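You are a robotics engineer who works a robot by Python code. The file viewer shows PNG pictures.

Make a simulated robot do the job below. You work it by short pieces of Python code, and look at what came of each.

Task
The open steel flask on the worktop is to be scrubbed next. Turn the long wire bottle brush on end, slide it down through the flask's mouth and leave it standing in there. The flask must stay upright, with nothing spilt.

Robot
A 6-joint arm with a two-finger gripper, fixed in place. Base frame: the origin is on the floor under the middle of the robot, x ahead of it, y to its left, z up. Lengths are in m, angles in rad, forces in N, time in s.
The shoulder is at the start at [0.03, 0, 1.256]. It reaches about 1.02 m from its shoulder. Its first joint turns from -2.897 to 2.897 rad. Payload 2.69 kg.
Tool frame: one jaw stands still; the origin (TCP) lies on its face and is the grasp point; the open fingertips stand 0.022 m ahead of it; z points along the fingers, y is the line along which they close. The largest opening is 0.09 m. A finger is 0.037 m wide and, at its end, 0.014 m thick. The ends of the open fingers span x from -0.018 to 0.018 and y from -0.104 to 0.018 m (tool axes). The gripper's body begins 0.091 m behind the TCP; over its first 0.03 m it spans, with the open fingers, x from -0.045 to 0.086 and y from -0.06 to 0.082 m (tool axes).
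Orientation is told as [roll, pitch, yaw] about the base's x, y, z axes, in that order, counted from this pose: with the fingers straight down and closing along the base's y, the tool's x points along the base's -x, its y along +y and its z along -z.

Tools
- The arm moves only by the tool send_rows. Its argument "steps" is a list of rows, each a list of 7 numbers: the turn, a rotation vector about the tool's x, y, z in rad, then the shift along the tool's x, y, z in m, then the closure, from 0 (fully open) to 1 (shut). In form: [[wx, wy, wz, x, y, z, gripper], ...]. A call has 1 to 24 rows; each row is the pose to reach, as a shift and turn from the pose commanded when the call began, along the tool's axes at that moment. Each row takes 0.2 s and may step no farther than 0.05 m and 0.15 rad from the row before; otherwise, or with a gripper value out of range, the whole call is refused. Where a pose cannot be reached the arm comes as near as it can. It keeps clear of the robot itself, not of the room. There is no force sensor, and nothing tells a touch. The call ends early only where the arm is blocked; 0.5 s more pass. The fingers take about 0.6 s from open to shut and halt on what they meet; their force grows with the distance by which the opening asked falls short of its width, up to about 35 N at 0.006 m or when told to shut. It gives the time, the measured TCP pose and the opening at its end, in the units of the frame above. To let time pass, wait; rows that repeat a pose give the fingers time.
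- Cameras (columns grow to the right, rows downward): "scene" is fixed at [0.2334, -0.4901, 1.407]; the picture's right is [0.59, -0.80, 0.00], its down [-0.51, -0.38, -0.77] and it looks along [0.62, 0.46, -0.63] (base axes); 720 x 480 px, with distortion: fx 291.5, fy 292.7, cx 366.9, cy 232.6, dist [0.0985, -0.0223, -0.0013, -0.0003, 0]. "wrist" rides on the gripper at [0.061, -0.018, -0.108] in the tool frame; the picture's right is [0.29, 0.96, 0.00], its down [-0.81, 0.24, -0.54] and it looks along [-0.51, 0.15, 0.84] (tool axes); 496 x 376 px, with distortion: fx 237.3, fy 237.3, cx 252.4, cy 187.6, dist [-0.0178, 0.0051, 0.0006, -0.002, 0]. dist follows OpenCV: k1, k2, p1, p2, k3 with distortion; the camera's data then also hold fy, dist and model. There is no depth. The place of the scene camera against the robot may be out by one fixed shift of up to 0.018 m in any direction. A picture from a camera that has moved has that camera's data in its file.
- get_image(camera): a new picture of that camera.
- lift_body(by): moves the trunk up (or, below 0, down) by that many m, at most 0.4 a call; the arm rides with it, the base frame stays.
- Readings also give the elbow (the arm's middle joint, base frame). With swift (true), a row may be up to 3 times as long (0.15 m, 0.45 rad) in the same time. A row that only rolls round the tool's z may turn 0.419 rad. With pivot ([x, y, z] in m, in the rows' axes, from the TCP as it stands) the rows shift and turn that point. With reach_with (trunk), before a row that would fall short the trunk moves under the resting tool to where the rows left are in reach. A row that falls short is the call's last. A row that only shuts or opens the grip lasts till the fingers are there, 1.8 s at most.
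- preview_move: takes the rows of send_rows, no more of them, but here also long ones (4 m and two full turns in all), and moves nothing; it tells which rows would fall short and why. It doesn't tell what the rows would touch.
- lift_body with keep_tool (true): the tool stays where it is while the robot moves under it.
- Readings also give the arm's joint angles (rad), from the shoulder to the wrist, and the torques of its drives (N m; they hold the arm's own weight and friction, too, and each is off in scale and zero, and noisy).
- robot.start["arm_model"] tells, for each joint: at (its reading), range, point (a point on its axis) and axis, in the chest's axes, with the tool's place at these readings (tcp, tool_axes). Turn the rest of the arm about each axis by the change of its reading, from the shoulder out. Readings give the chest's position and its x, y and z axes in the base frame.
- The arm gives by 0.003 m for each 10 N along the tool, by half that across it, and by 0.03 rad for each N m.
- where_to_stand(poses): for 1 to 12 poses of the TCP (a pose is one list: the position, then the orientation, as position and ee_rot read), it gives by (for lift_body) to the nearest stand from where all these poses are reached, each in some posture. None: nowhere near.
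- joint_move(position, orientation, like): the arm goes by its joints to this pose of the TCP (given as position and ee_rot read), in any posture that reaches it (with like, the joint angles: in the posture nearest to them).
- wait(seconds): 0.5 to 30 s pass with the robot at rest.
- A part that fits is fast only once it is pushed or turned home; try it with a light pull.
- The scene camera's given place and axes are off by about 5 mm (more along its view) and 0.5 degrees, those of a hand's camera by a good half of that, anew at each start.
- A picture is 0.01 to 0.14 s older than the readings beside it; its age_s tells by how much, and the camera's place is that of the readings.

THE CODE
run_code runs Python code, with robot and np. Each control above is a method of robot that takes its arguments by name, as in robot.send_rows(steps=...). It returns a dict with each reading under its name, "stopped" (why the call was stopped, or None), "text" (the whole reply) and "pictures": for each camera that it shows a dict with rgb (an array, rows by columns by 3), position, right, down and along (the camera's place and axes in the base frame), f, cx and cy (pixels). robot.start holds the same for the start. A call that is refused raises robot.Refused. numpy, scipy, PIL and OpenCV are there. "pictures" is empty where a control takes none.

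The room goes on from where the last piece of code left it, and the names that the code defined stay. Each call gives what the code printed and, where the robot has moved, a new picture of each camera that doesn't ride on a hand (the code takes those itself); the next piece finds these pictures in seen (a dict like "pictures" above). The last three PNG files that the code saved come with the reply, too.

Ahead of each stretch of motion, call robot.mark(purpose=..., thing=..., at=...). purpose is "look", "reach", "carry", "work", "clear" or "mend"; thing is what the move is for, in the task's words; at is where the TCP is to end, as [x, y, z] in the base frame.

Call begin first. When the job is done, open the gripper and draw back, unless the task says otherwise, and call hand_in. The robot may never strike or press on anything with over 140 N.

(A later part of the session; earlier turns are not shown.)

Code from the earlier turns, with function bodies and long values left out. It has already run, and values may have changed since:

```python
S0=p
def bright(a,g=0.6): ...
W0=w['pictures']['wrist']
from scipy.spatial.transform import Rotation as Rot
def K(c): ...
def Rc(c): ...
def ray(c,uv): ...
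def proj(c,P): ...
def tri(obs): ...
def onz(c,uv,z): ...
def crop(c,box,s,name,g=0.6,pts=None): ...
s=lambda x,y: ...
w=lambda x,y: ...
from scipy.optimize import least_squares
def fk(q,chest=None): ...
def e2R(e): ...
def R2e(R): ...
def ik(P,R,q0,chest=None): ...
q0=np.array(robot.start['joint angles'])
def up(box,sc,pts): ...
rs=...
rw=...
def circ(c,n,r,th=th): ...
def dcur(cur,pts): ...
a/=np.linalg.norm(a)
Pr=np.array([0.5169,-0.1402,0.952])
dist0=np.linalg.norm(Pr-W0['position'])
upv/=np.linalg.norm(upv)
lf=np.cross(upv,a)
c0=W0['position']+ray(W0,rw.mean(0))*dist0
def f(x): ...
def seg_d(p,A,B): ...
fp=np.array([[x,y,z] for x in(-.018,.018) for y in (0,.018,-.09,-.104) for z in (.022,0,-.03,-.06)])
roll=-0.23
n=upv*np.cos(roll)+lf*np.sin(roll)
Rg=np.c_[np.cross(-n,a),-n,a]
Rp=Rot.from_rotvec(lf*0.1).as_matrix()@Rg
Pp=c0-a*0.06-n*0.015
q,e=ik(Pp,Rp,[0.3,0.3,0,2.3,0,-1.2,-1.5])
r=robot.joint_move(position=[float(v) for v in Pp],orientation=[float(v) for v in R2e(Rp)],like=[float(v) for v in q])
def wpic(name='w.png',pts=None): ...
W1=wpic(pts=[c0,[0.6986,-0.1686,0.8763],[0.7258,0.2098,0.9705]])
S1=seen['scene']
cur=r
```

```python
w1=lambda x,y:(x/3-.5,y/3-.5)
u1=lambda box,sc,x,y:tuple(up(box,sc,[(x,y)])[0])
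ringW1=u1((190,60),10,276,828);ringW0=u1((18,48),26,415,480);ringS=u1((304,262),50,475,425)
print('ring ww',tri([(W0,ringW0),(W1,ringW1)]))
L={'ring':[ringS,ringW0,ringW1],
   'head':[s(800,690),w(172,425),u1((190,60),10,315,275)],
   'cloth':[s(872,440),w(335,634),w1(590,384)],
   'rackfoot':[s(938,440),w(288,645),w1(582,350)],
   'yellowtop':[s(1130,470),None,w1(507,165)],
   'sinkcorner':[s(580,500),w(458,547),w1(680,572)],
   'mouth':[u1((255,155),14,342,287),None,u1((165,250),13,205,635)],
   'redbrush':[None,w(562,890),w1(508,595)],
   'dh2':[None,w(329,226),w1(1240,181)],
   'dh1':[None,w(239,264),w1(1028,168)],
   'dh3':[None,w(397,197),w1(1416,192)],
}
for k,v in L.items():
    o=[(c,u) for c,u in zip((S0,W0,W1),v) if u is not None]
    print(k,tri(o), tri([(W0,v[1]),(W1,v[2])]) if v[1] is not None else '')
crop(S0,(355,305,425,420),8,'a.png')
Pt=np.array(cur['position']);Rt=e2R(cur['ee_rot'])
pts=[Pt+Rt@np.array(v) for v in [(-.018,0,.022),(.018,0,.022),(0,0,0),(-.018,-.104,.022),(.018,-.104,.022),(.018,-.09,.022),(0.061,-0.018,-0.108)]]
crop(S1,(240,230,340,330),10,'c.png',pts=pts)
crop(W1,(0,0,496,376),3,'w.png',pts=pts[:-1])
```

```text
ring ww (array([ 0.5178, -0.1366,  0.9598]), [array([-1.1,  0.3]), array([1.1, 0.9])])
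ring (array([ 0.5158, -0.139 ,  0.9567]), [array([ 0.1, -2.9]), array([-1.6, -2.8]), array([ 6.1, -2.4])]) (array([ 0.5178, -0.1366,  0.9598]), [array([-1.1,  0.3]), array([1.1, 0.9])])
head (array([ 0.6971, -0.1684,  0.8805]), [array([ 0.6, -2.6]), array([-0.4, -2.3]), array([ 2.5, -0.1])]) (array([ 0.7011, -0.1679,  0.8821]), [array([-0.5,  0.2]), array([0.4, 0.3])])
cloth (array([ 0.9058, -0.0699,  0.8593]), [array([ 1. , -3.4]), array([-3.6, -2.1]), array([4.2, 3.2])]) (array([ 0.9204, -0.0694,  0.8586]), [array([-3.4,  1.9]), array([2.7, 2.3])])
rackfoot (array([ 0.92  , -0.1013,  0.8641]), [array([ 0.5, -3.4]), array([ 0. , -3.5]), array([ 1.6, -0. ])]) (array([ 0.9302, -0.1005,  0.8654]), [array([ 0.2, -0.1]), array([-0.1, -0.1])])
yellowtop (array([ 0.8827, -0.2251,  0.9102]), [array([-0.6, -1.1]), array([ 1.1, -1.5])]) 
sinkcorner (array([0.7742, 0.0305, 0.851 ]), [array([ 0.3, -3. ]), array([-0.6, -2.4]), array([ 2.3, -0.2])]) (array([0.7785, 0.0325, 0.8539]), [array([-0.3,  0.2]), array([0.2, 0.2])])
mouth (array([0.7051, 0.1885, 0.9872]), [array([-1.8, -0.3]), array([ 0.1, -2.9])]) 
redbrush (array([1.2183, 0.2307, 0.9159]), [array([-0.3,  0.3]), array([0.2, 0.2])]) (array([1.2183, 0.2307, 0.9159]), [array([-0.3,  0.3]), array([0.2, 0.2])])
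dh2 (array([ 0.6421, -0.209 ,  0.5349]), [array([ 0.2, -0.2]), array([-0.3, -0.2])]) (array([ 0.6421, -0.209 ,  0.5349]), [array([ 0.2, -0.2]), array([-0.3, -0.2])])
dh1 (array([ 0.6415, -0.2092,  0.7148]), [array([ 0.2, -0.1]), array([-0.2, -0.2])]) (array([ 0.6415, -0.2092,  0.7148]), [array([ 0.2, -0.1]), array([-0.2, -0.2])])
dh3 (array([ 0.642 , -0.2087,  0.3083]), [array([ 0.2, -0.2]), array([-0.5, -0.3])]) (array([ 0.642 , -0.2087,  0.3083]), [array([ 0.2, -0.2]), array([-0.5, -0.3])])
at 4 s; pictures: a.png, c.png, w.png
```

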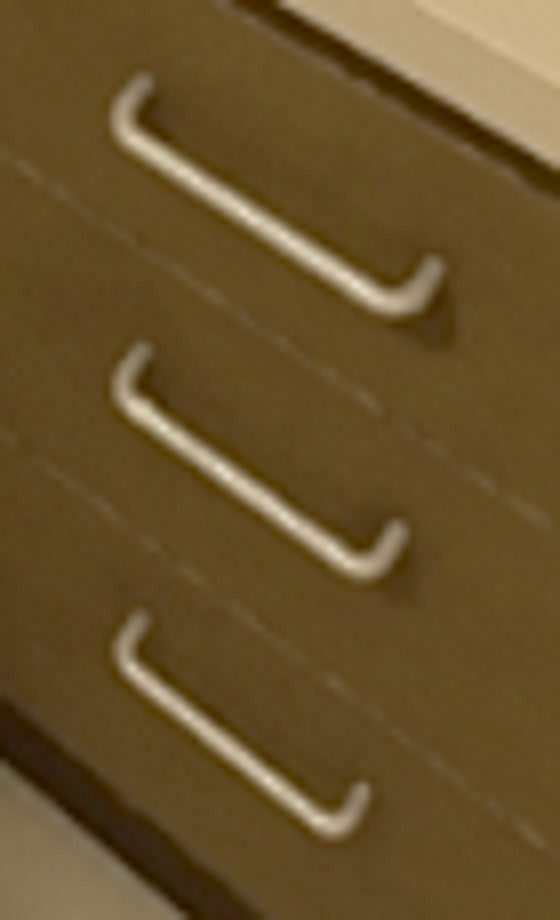

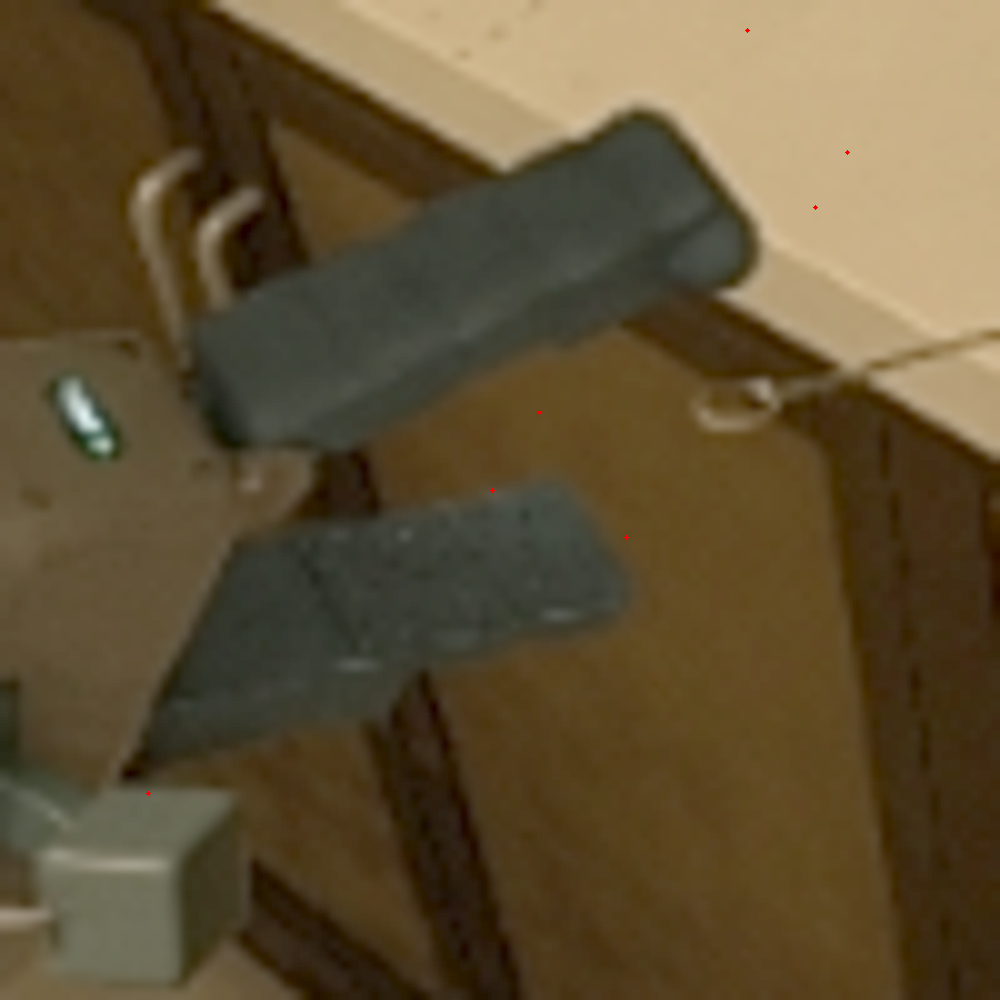

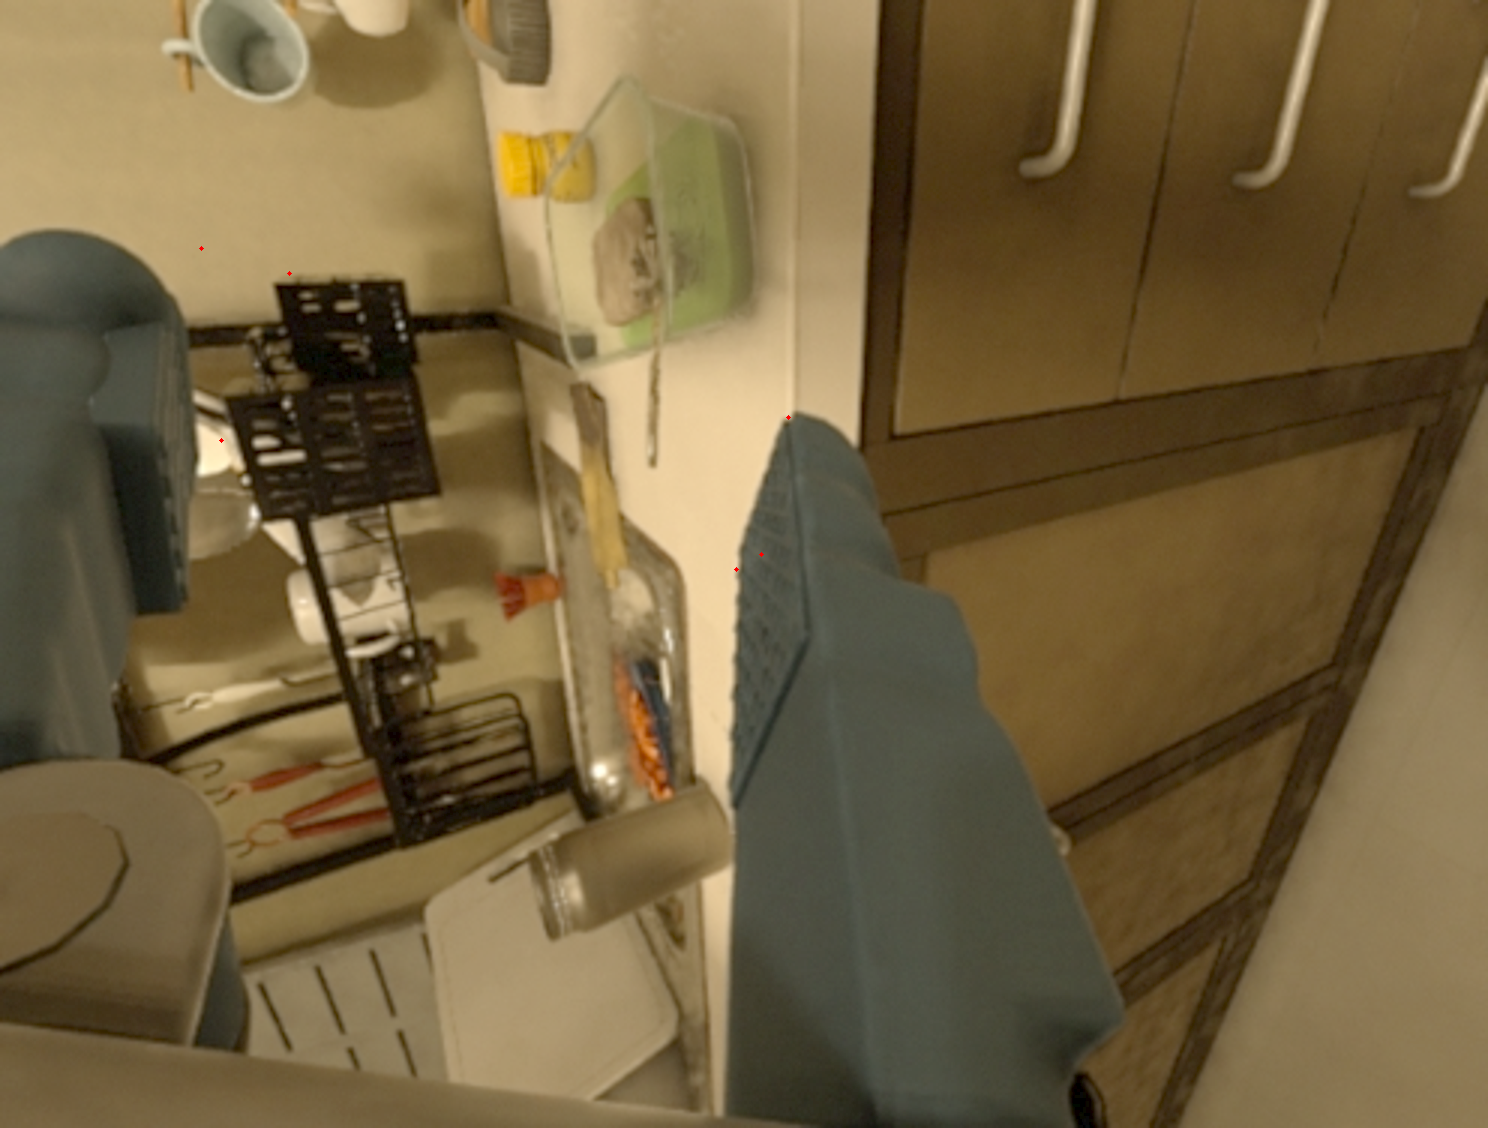

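```python
L['dh1'][0]=u1((355,305),8,146,80);L['dh2'][0]=u1((355,305),8,145,349);L['dh3'][0]=u1((355,305),8,142,618)
P3=[];UV=[]
for k in ['ring','head','rackfoot','sinkcorner','dh1','dh2','dh3']:
    P3.append(tri([(W0,L[k][1]),(W1,L[k][2])])[0]);UV.append(L[k][0])
P3.append(Pt+Rt@np.array([0,0,.022]));UV.append(u1((240,230),10,598,535))
P3=np.array(P3);UV=np.array(UV)
def adj(c,x):
    d=dict(c);R=Rot.from_rotvec(x[3:6]).as_matrix();d['position']=c['position']+x[:3]
    for k in('right','down','along'): d[k]=R@c[k]
    return d
r=least_squares(lambda x:np.r_[((proj(adj(S0,x),P3)-UV)/0.6).ravel(),x[:3]/0.012,x[3:]/0.007],np.zeros(6))
xs=r.x;print(xs,r.fun[:-6].reshape(-1,2)*.6)
SC=adj(S0,xs)
print('mouth',tri([(SC,L['mouth'][0]),(W1,L['mouth'][2])]))
ring,res=tri([(SC,ringS),(W0,ringW0),(W1,ringW1)]);print(ring,res)
# wire planes
wS=up((300,210),11,[(220,650),(300,625),(400,598),(480,575),(560,553),(640,533),(700,518)])
wW=up((190,60),10,[(273,950),(275,850),(280,750),(284,650),(287,560),(289,480),(292,410)])
def plane(c,pts):
    D=np.array([ray(c,p) for p in pts]);return np.linalg.svd(D)[2][-1]
nS=plane(SC,wS);nW=plane(W1,wW)
ax=np.cross(nS,nW);ax/=np.linalg.norm(ax);ax*=np.sign(ax[0]);print('axis',ax,'nW',nW, 'n',n)
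head=tri([(SC,L['head'][0]),(W0,L['head'][1]),(W1,L['head'][2])])[0];print(head,(head-ring)/np.linalg.norm(head-ring),np.linalg.norm(head-ring))
print('ring in tool',Rt.T@(ring-Pt),Rt.T@ax,Rt.T@nW)
crop(SC,(300,210,420,290),11,'b.png',pts=[ring+ax*t for t in np.arange(0,0.27,0.01)])
```

```text
[-0.0047 -0.0091  0.0251  0.0069  0.0056 -0.0055] [[ 0.4995  0.4369]
 [ 0.0394  0.3788]
 [ 0.0868 -1.046 ]
 [ 0.2583  0.1333]
 [-0.3213  0.3795]
 [-0.2799  0.3843]
 [-0.1363  0.0301]
 [-0.2218 -0.7756]]
mouth (array([0.7357, 0.2244, 0.9851]), [array([-1. , -0.2]), array([ 0. , -1.5])])
[ 0.5176 -0.1361  0.9604] [array([0.2, 0.2]), array([-1. ,  0.2]), array([0.5, 1.8])]
axis [ 0.9143 -0.1534 -0.3749] nW [ 0.362  -0.1061  0.9261] n [ 0.331  -0.2825  0.9004]
[ 0.7011 -0.1676  0.8825] [ 0.9092 -0.1561 -0.386 ] 0.20190739092207863
ring in tool [-0.0054 -0.0247  0.0518] [-0.0098 -0.1095  0.9939] [-0.1787 -0.9778 -0.1094]
at 4 s; pictures: b.png
```

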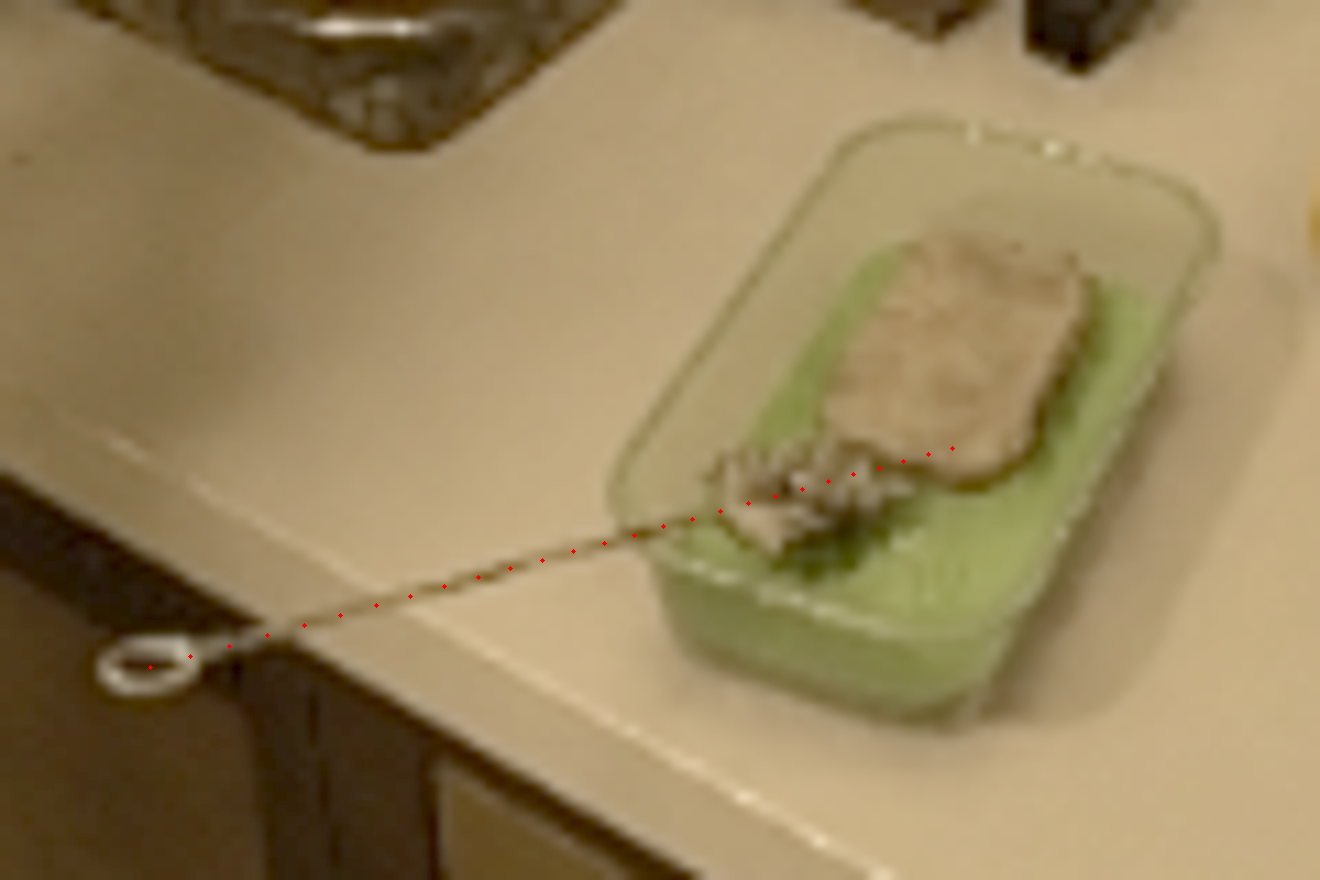

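```python
ax=np.array([0.9125,-0.1545,-0.379]);ax/=np.linalg.norm(ax)
upv=np.array([0,0,1.])-ax*ax[2];upv/=np.linalg.norm(upv);lf=np.cross(upv,ax)
roll=-0.16
n=upv*np.cos(roll)+lf*np.sin(roll)
Rg=np.c_[np.cross(-n,ax),-n,ax]
def mkrows(poses,base=None):
    b=cur if base is None else base
    P=np.array(b['position']);R=e2R(b['ee_rot'])
    return [[float(v) for v in np.r_[Rot.from_matrix(R.T@r).as_rotvec(),R.T@(p-P),g]] for p,r,g in poses]
def slerp(Ra,Rb,t): return Ra@Rot.from_rotvec(t*Rot.from_matrix(Ra.T@Rb).as_rotvec()).as_matrix()
sm=lambda t:t*t*(3-2*t)
Pg=ring+ax*0.005-n*0.0035
poses=[]
N=7
for i in range(1,N+1):
    t=i/N
    d=Pg-Pt;da=ax*(d@ax);dn=d-da
    poses.append((Pt+da*sm(t)+dn*(0.5*sm(t)+0.5*t),slerp(Rt,Rg,sm(min(1,t*1.3))),0.72*t))
for p,R,g in poses: print(R.T@(ring-p),g)
rows=mkrows(poses)
robot.mark(purpose='reach',thing='wire bottle brush',at=[float(v) for v in Pg])
cur=robot.send_rows(steps=rows);print(cur['text'])
Pt=np.array(cur['position']);Rt=e2R(cur['ee_rot']);print(Rt.T@(ring-Pt),Rt.T@ax)
W2=wpic()
crop(W2,(190,60,320,260),6,'a.png',pts=[ring,ring+ax*.05,ring+ax*.1,ring+ax*.2])
```

```text
[-0.0047 -0.0224  0.0489] 0.10285714285714284
[-0.0037 -0.0184  0.0412] 0.20571428571428568
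[-0.0026 -0.0141  0.0303] 0.30857142857142855
[-0.0017 -0.0103  0.0181] 0.41142857142857137
[-0.0009 -0.0073  0.0067] 0.5142857142857142
[-0.0004 -0.0051 -0.0017] 0.6171428571428571
[ 0.     -0.0035 -0.005 ] 0.72
t: 5.7
position: [0.5189, -0.1364, 0.9561]
ee_rot: [-1.181, -0.15, 1.34]
gripper_width: 0.0248
joint angles: [0.351, 1.084, 0.0, 2.405, -0.166, -1.534, -1.471]
joint torques: [1.73, -22.35, -0.21, 1.43, 0.02, -1.25, 0.23]
elbow: [0.3848, -0.1302, 1.4095]
joints allow a turn about the tool's z of: [4.363, -1.396]
trunk travel left (down, up): [-0.325, 0.215]
chest position: [0.0037, 0.0, 1.2555]
chest axes: [[1.0, 0.0, -0.003], [0.0, 1.0, 0.0009], [0.003, -0.0009, 1.0]]
[-0.0006 -0.0034 -0.0029] [-0.001   0.0037  1.    ]
at 6 s; pictures: scene, w.png, a.png
```

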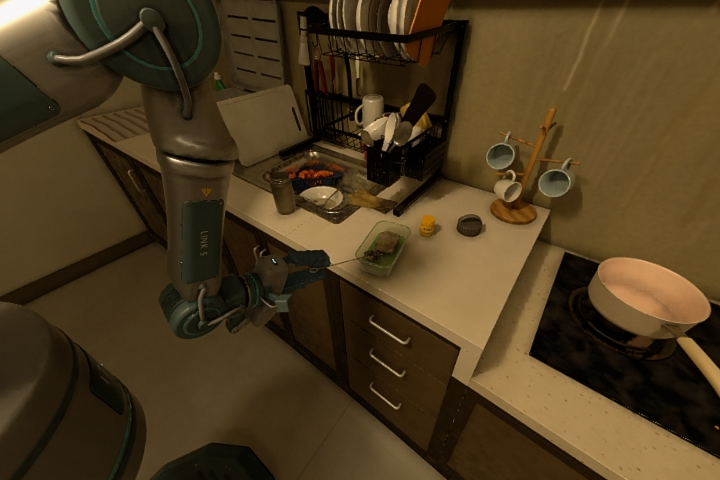

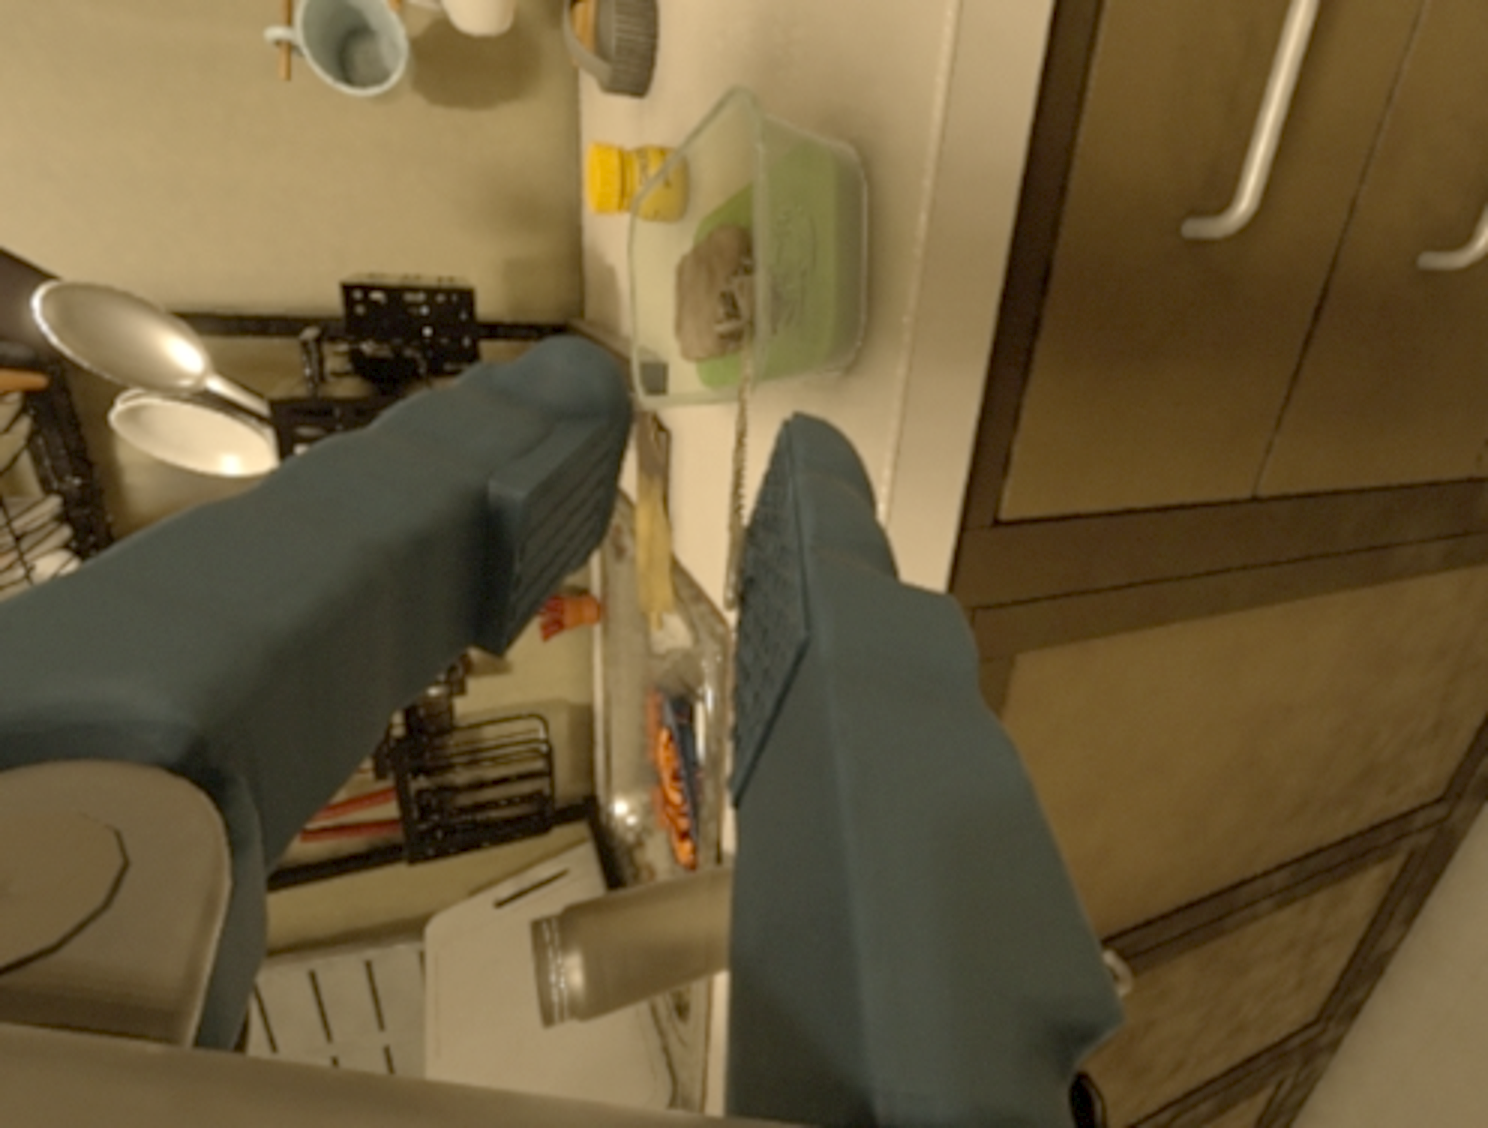

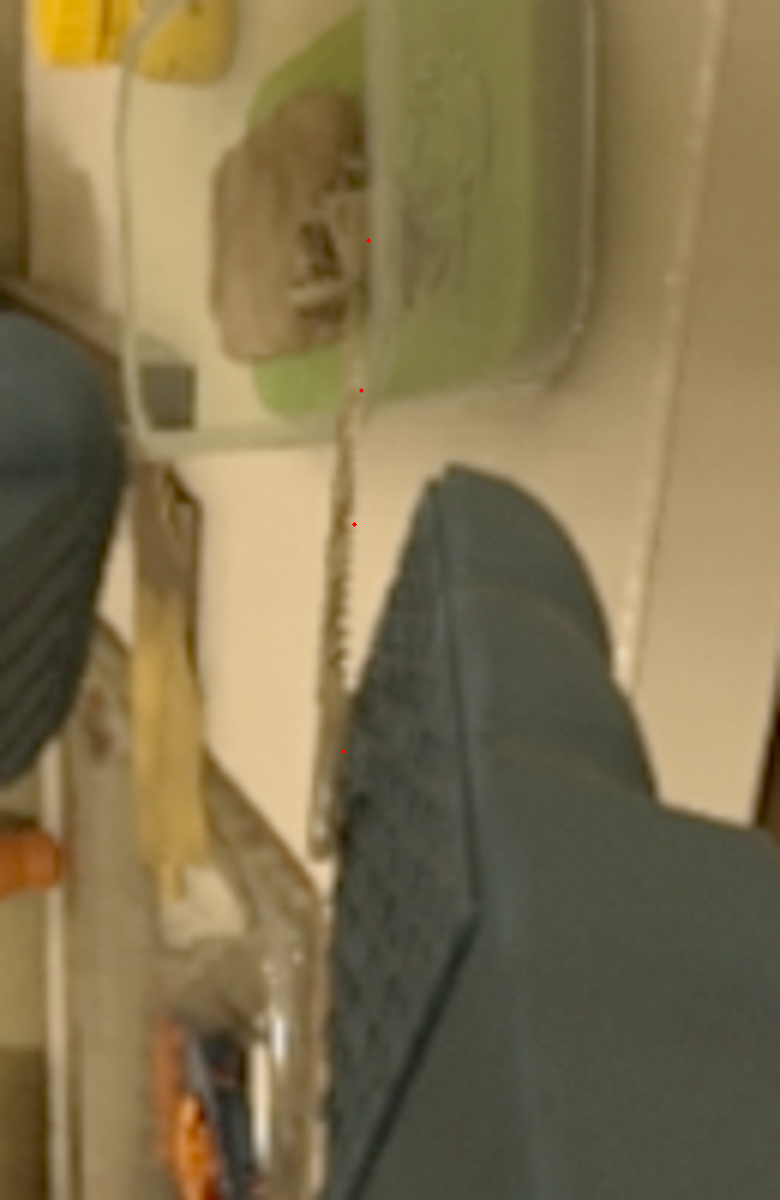

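```python
Pc=Pt+Rt@np.array([0,-0.003,0.002])
robot.mark(purpose='reach',thing='wire bottle brush',at=[float(v) for v in Pc])
cur=robot.send_rows(steps=[[0,0,0,0,-0.002,0.0015,0.8],[0,0,0,0,-0.003,0.002,0.9],[0,0,0,0,-0.003,0.002,1.0]]);print(cur['text'])
Pt=np.array(cur['position']);Rt=e2R(cur['ee_rot']);print(Rt.T@(ring-Pt),Rt.T@ax)
W3=wpic()
crop(W3,(190,60,320,260),6,'a.png',pts=[Pt+Rt@np.array([0,-.0012,z]) for z in (0.03,.05,.1,.15,.2)])
```

```text
t: 6.8
position: [0.524, -0.137, 0.9575]
ee_rot: [-1.18, -0.15, 1.34]
gripper_width: 0.004
joint angles: [0.351, 1.072, 0.0, 2.402, -0.166, -1.515, -1.466]
joint torques: [2.16, -22.23, -0.13, 1.62, -0.08, -1.22, 0.22]
elbow: [0.3827, -0.1307, 1.4181]
joints allow a turn about the tool's z of: [4.363, -1.396]
trunk travel left (down, up): [-0.325, 0.215]
chest position: [0.0037, 0.0, 1.2555]
chest axes: [[1.0, 0.0, -0.0029], [0.0, 1.0, 0.0009], [0.0029, -0.0009, 1.0]]
[ 0.0002 -0.0003 -0.0071] [-0.001   0.0027  1.    ]
at 7 s; pictures: scene, w.png, a.png
```

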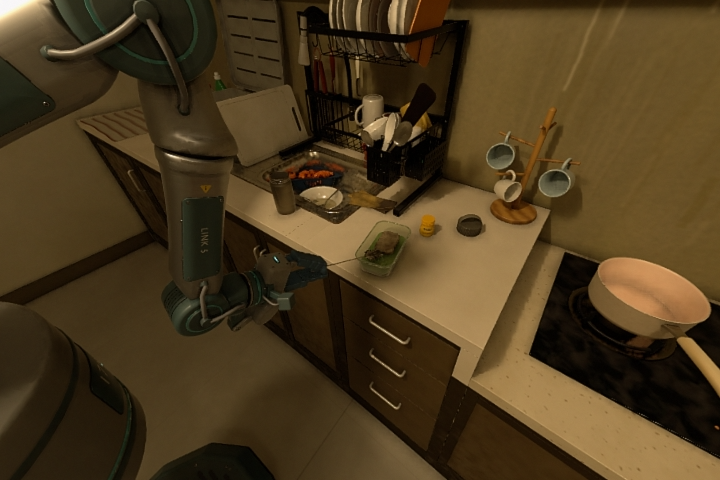

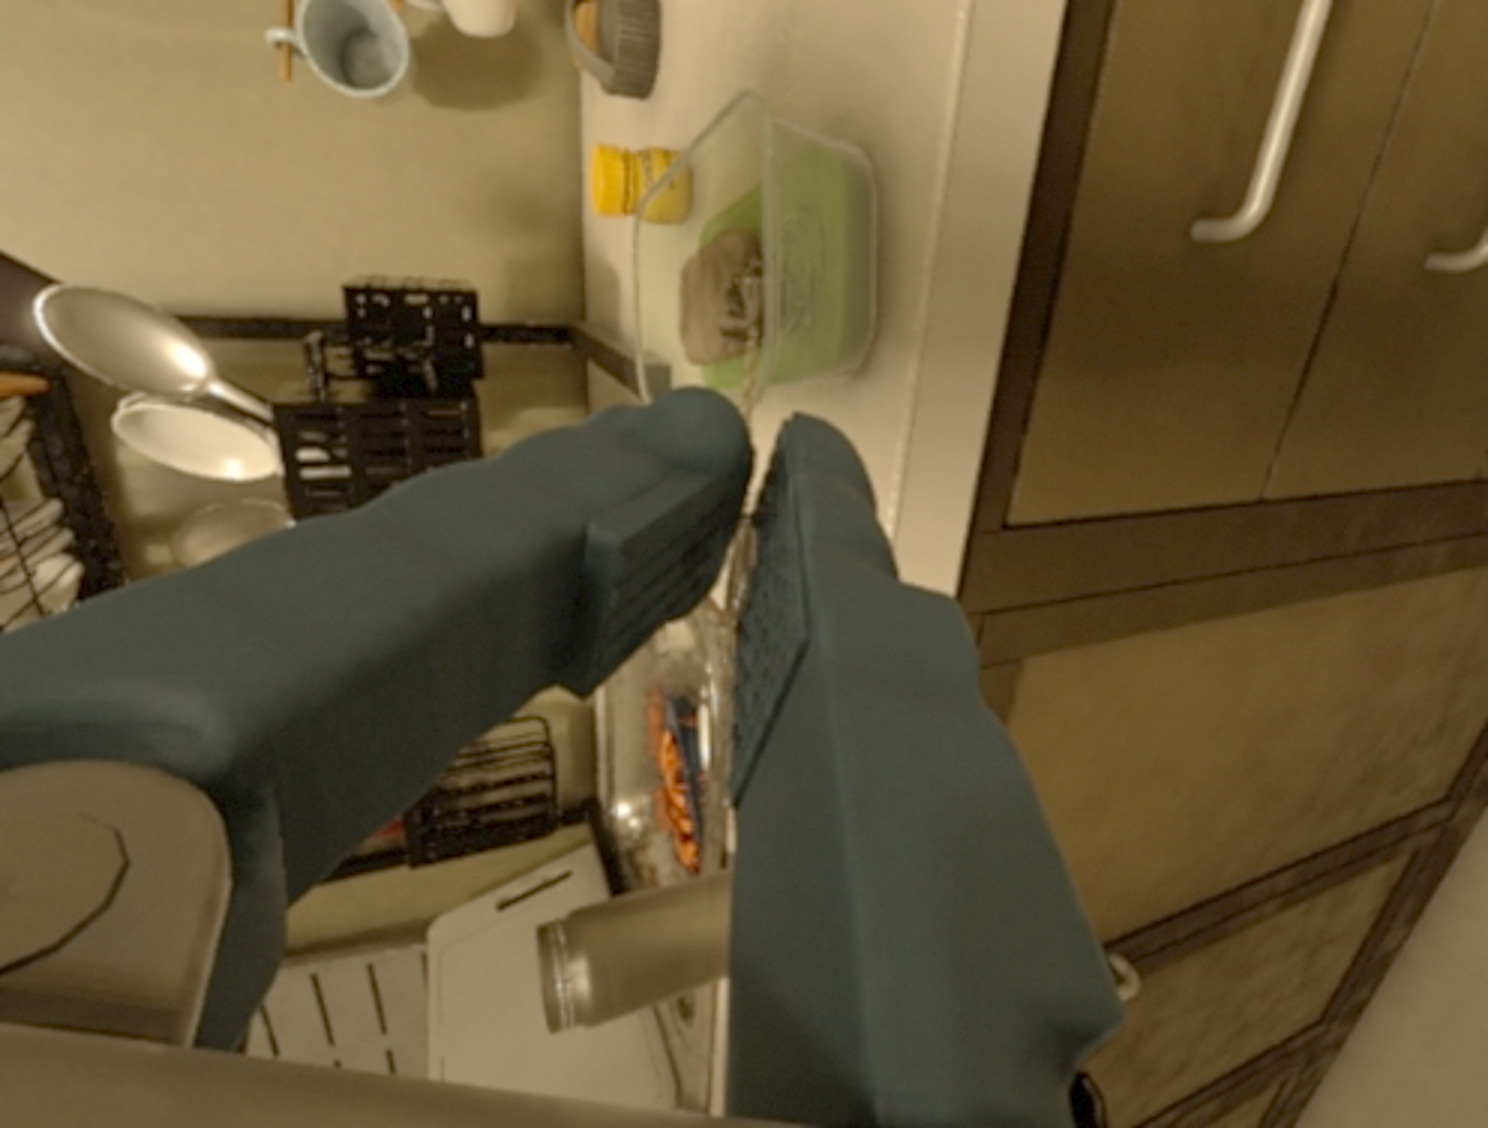

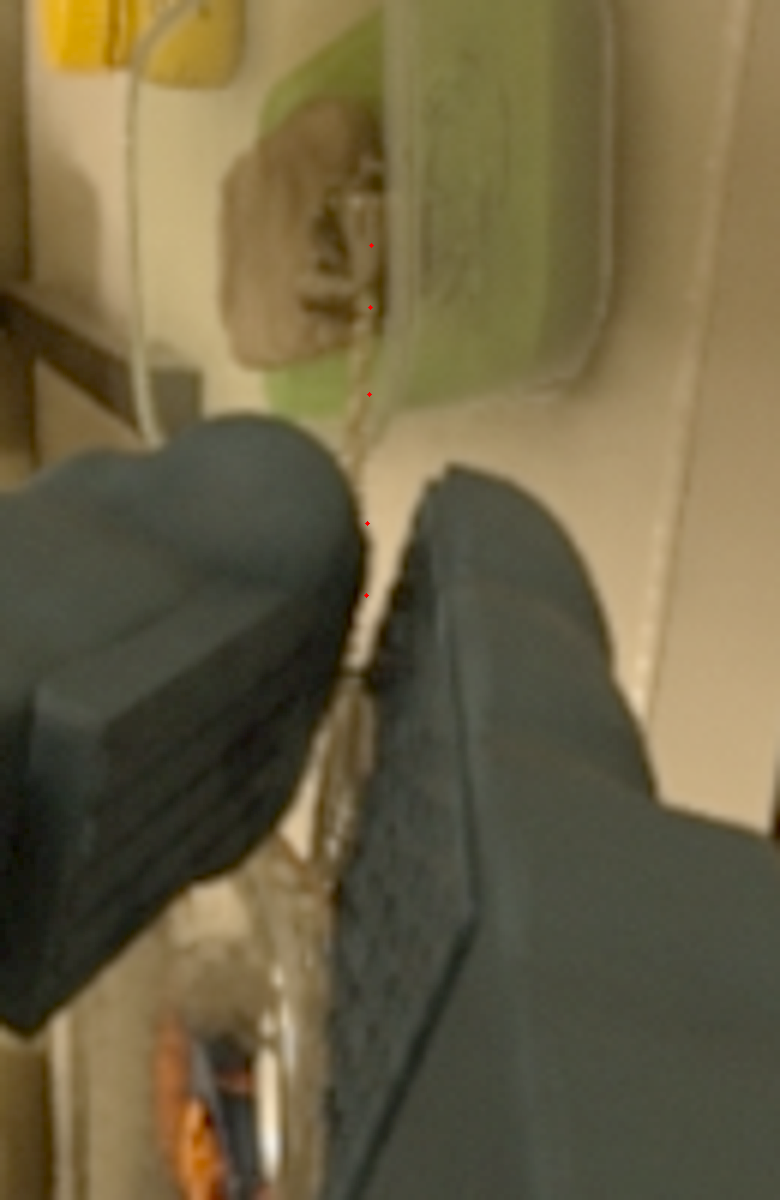

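```python
crop(W2,(165,280,255,350),13,'b.png',g=0.8)
M=np.array([0.7357,0.2244,0.9851])
q=np.array(cur['joint angles']);ch=cur['chest position']
print(fk(q,ch)[0],Pt)
for lift in ([0.02,0.01,0.11],[0.03,0.02,0.13]):
  for yaw in (1.2,1.57):
    ql,e=ik(Pt+lift,Rt,q,ch)
    qf,e2=ik(M+[0,0,0.27],e2R([0,0,yaw]),[-.3,.9,0,.7,0,1.5,-1.3],ch)
    print(ql,e,qf,e2)
  for t in np.linspace(0,1,11):
        p,R,_=fk(ql+(qf-ql)*t,ch);print(round(t,1),p,p+R[:,2]*0.23)
# rack pieces
print('spoon',tri([(SC,(404,132)),(W2,w1(120,335))]))
print('caddy',tri([(SC,(367,147)),(W1,w1(262,520))]))
print('rack',[onz(SC,(306,27),z) for z in (1.25,1.3,1.35)])
crop(SC,(280,0,480,220),5,'a.png')
```

```text
[ 0.5204 -0.1383  0.9596] [ 0.524  -0.137   0.9575]
[ 0.2927  0.7252  0.      2.4927 -0.1204 -1.2605 -1.4186] 3.0184781146541565e-08 [-0.309   1.0374  0.      0.4658 -0.0001  1.6383 -0.8913] 9.486341784863323e-08
[ 0.2927  0.7252  0.      2.4927 -0.1204 -1.2605 -1.4186] 3.0184781146541565e-08 [-0.309   1.0377  0.      0.4652 -0.0001  1.6386 -1.2613] 9.404003737785948e-08
0.0 [ 0.544  -0.127   1.0675] [ 0.754  -0.1629  0.9809]
0.1 [ 0.6086 -0.1158  1.0398] [ 0.8081 -0.142   0.9284]
0.2 [ 0.668  -0.0971  1.0244] [ 0.8537 -0.1153  0.8899]
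0.3 [ 0.7199 -0.0707  1.0211] [ 0.889  -0.0824  0.8655]
0.4 [ 0.7623 -0.0371  1.0293] [ 0.9121 -0.0433  0.8549]
0.5 [0.7931 0.0028 1.0482] [0.9215 0.0012 0.8574]
0.6 [0.8107 0.0474 1.0765] [0.9158 0.0494 0.8719]
0.7 [0.814  0.0945 1.113 ] [0.8941 0.099  0.8974]
0.8 [0.8023 0.1416 1.156 ] [0.8562 0.1469 0.9325]
0.9 [0.7759 0.1858 1.204 ] [0.803  0.1899 0.9756]
1.0 [0.7357 0.2244 1.2551] [0.7357 0.2244 1.0251]
[ 0.2533  0.6616  0.      2.4893 -0.0841 -1.194  -1.4096] 3.72217474597195e-08 [-0.309   1.0374  0.      0.4658 -0.0001  1.6383 -0.8913] 9.486341784863323e-08
[ 0.2533  0.6616  0.      2.4893 -0.0841 -1.194  -1.4096] 3.72217474597195e-08 [-0.309   1.0377  0.      0.4652 -0.0001  1.6386 -1.2613] 9.404003737785948e-08
0.0 [ 0.554  -0.117   1.0875] [ 0.764  -0.1529  1.0009]
0.1 [ 0.6177 -0.1034  1.0622] [ 0.8173 -0.1294  0.9509]
0.2 [ 0.6754 -0.0827  1.0481] [ 0.8613 -0.0999  0.9138]
0.3 [ 0.7251 -0.0549  1.0448] [ 0.8944 -0.0647  0.8894]
0.4 [ 0.7649 -0.0208  1.052 ] [ 0.9149 -0.0244  0.8777]
0.5 [0.7933 0.0183 1.0687] [0.9217 0.0197 0.8779]
0.6 [0.8089 0.061  1.094 ] [0.9139 0.066  0.8894]
0.7 [0.811  0.1052 1.1268] [0.8909 0.1123 0.9112]
0.8 [0.7992 0.1488 1.1655] [0.8529 0.156  0.942 ]
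0.9 [0.7739 0.1893 1.2088] [0.8007 0.1942 0.9804]
1.0 [0.7357 0.2244 1.2551] [0.7357 0.2244 1.0251]
spoon (array([ 0.8862, -0.1296,  1.1526]), [array([-1.1, -0.8]), array([ 1.1, -1.9])])
caddy (array([ 0.871 , -0.024 ,  1.0923]), [array([-0.6, -0.4]), array([ 0.4, -1. ])])
rack [array([1.6196, 0.9256, 1.25  ]), array([1.2376, 0.5343, 1.3   ]), array([0.8556, 0.143 , 1.35  ])]
at 7 s; pictures: b.png, a.png
```

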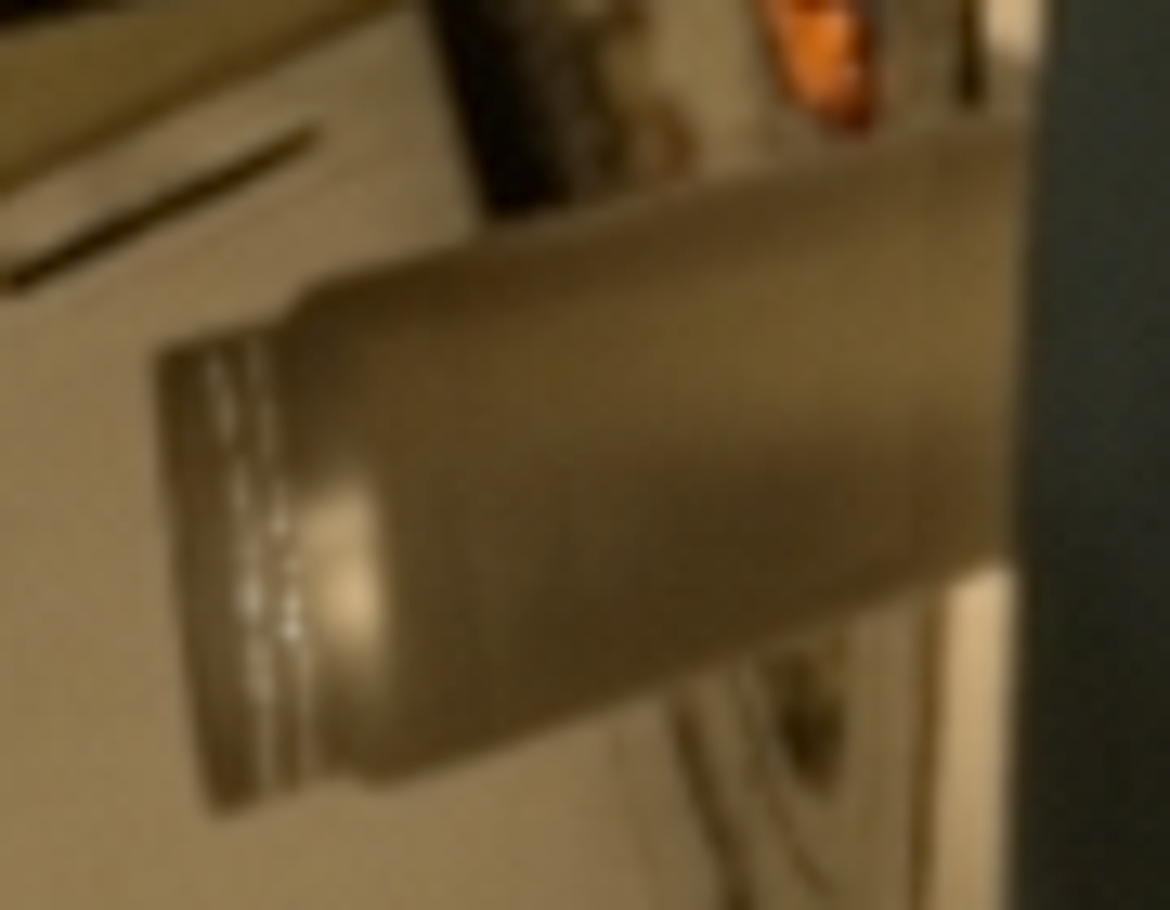

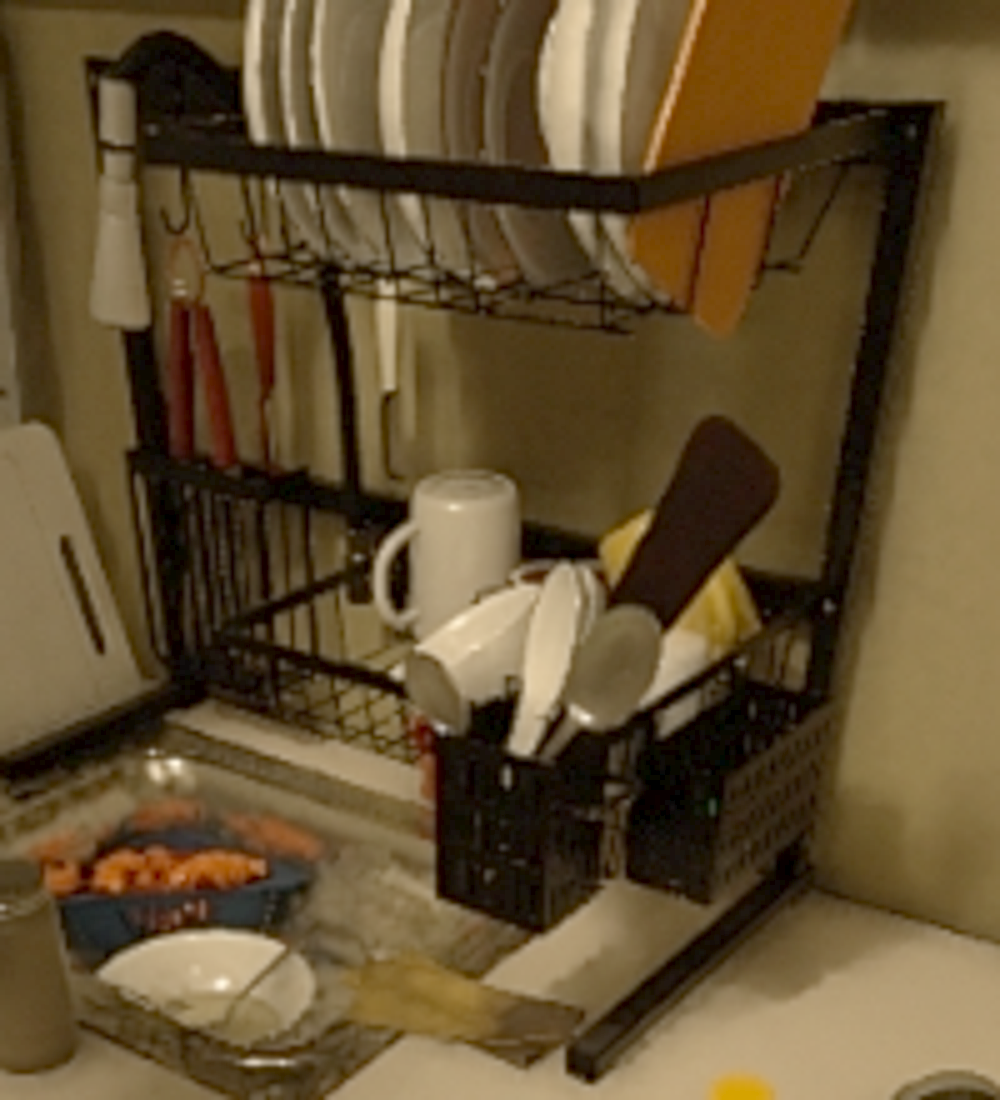

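```python
robot.mark(purpose='carry',thing='wire bottle brush',at=[float(v) for v in Pt+[0,0,0.16]])
cur=robot.lift_body(by=0.16);print(cur['text'])
Pt=np.array(cur['position']);Rt=e2R(cur['ee_rot'])
W4=wpic()
S4=adj(robot.get_image(camera='scene')['pictures']['scene'],xs)
axis_pts=lambda: [Pt+Rt@np.array([0,-.002,z]) for z in (0.03,.05,.1,.15,.2,.228)]
crop(W4,(190,60,320,260),6,'a.png',pts=axis_pts())
crop(S4,(260,160,420,290),8,'b.png',pts=axis_pts())
```

```text
t: 9.4
position: [0.5243, -0.138, 1.1176]
ee_rot: [-1.178, -0.15, 1.338]
gripper_width: 0.004
joint angles: [0.349, 1.072, 0.0, 2.403, -0.166, -1.517, -1.466]
joint torques: [2.47, -22.21, -0.2, 1.39, -0.07, -1.3, 0.16]
elbow: [0.3835, -0.1282, 1.5743]
trunk travel left (down, up): [-0.485, 0.055]
chest position: [0.0038, -0.0006, 1.4144]
chest axes: [[1.0, 0.0, -0.003], [0.0, 1.0, 0.0009], [0.003, -0.0009, 1.0]]
at 9 s; pictures: scene, w.png, a.png, b.png
```

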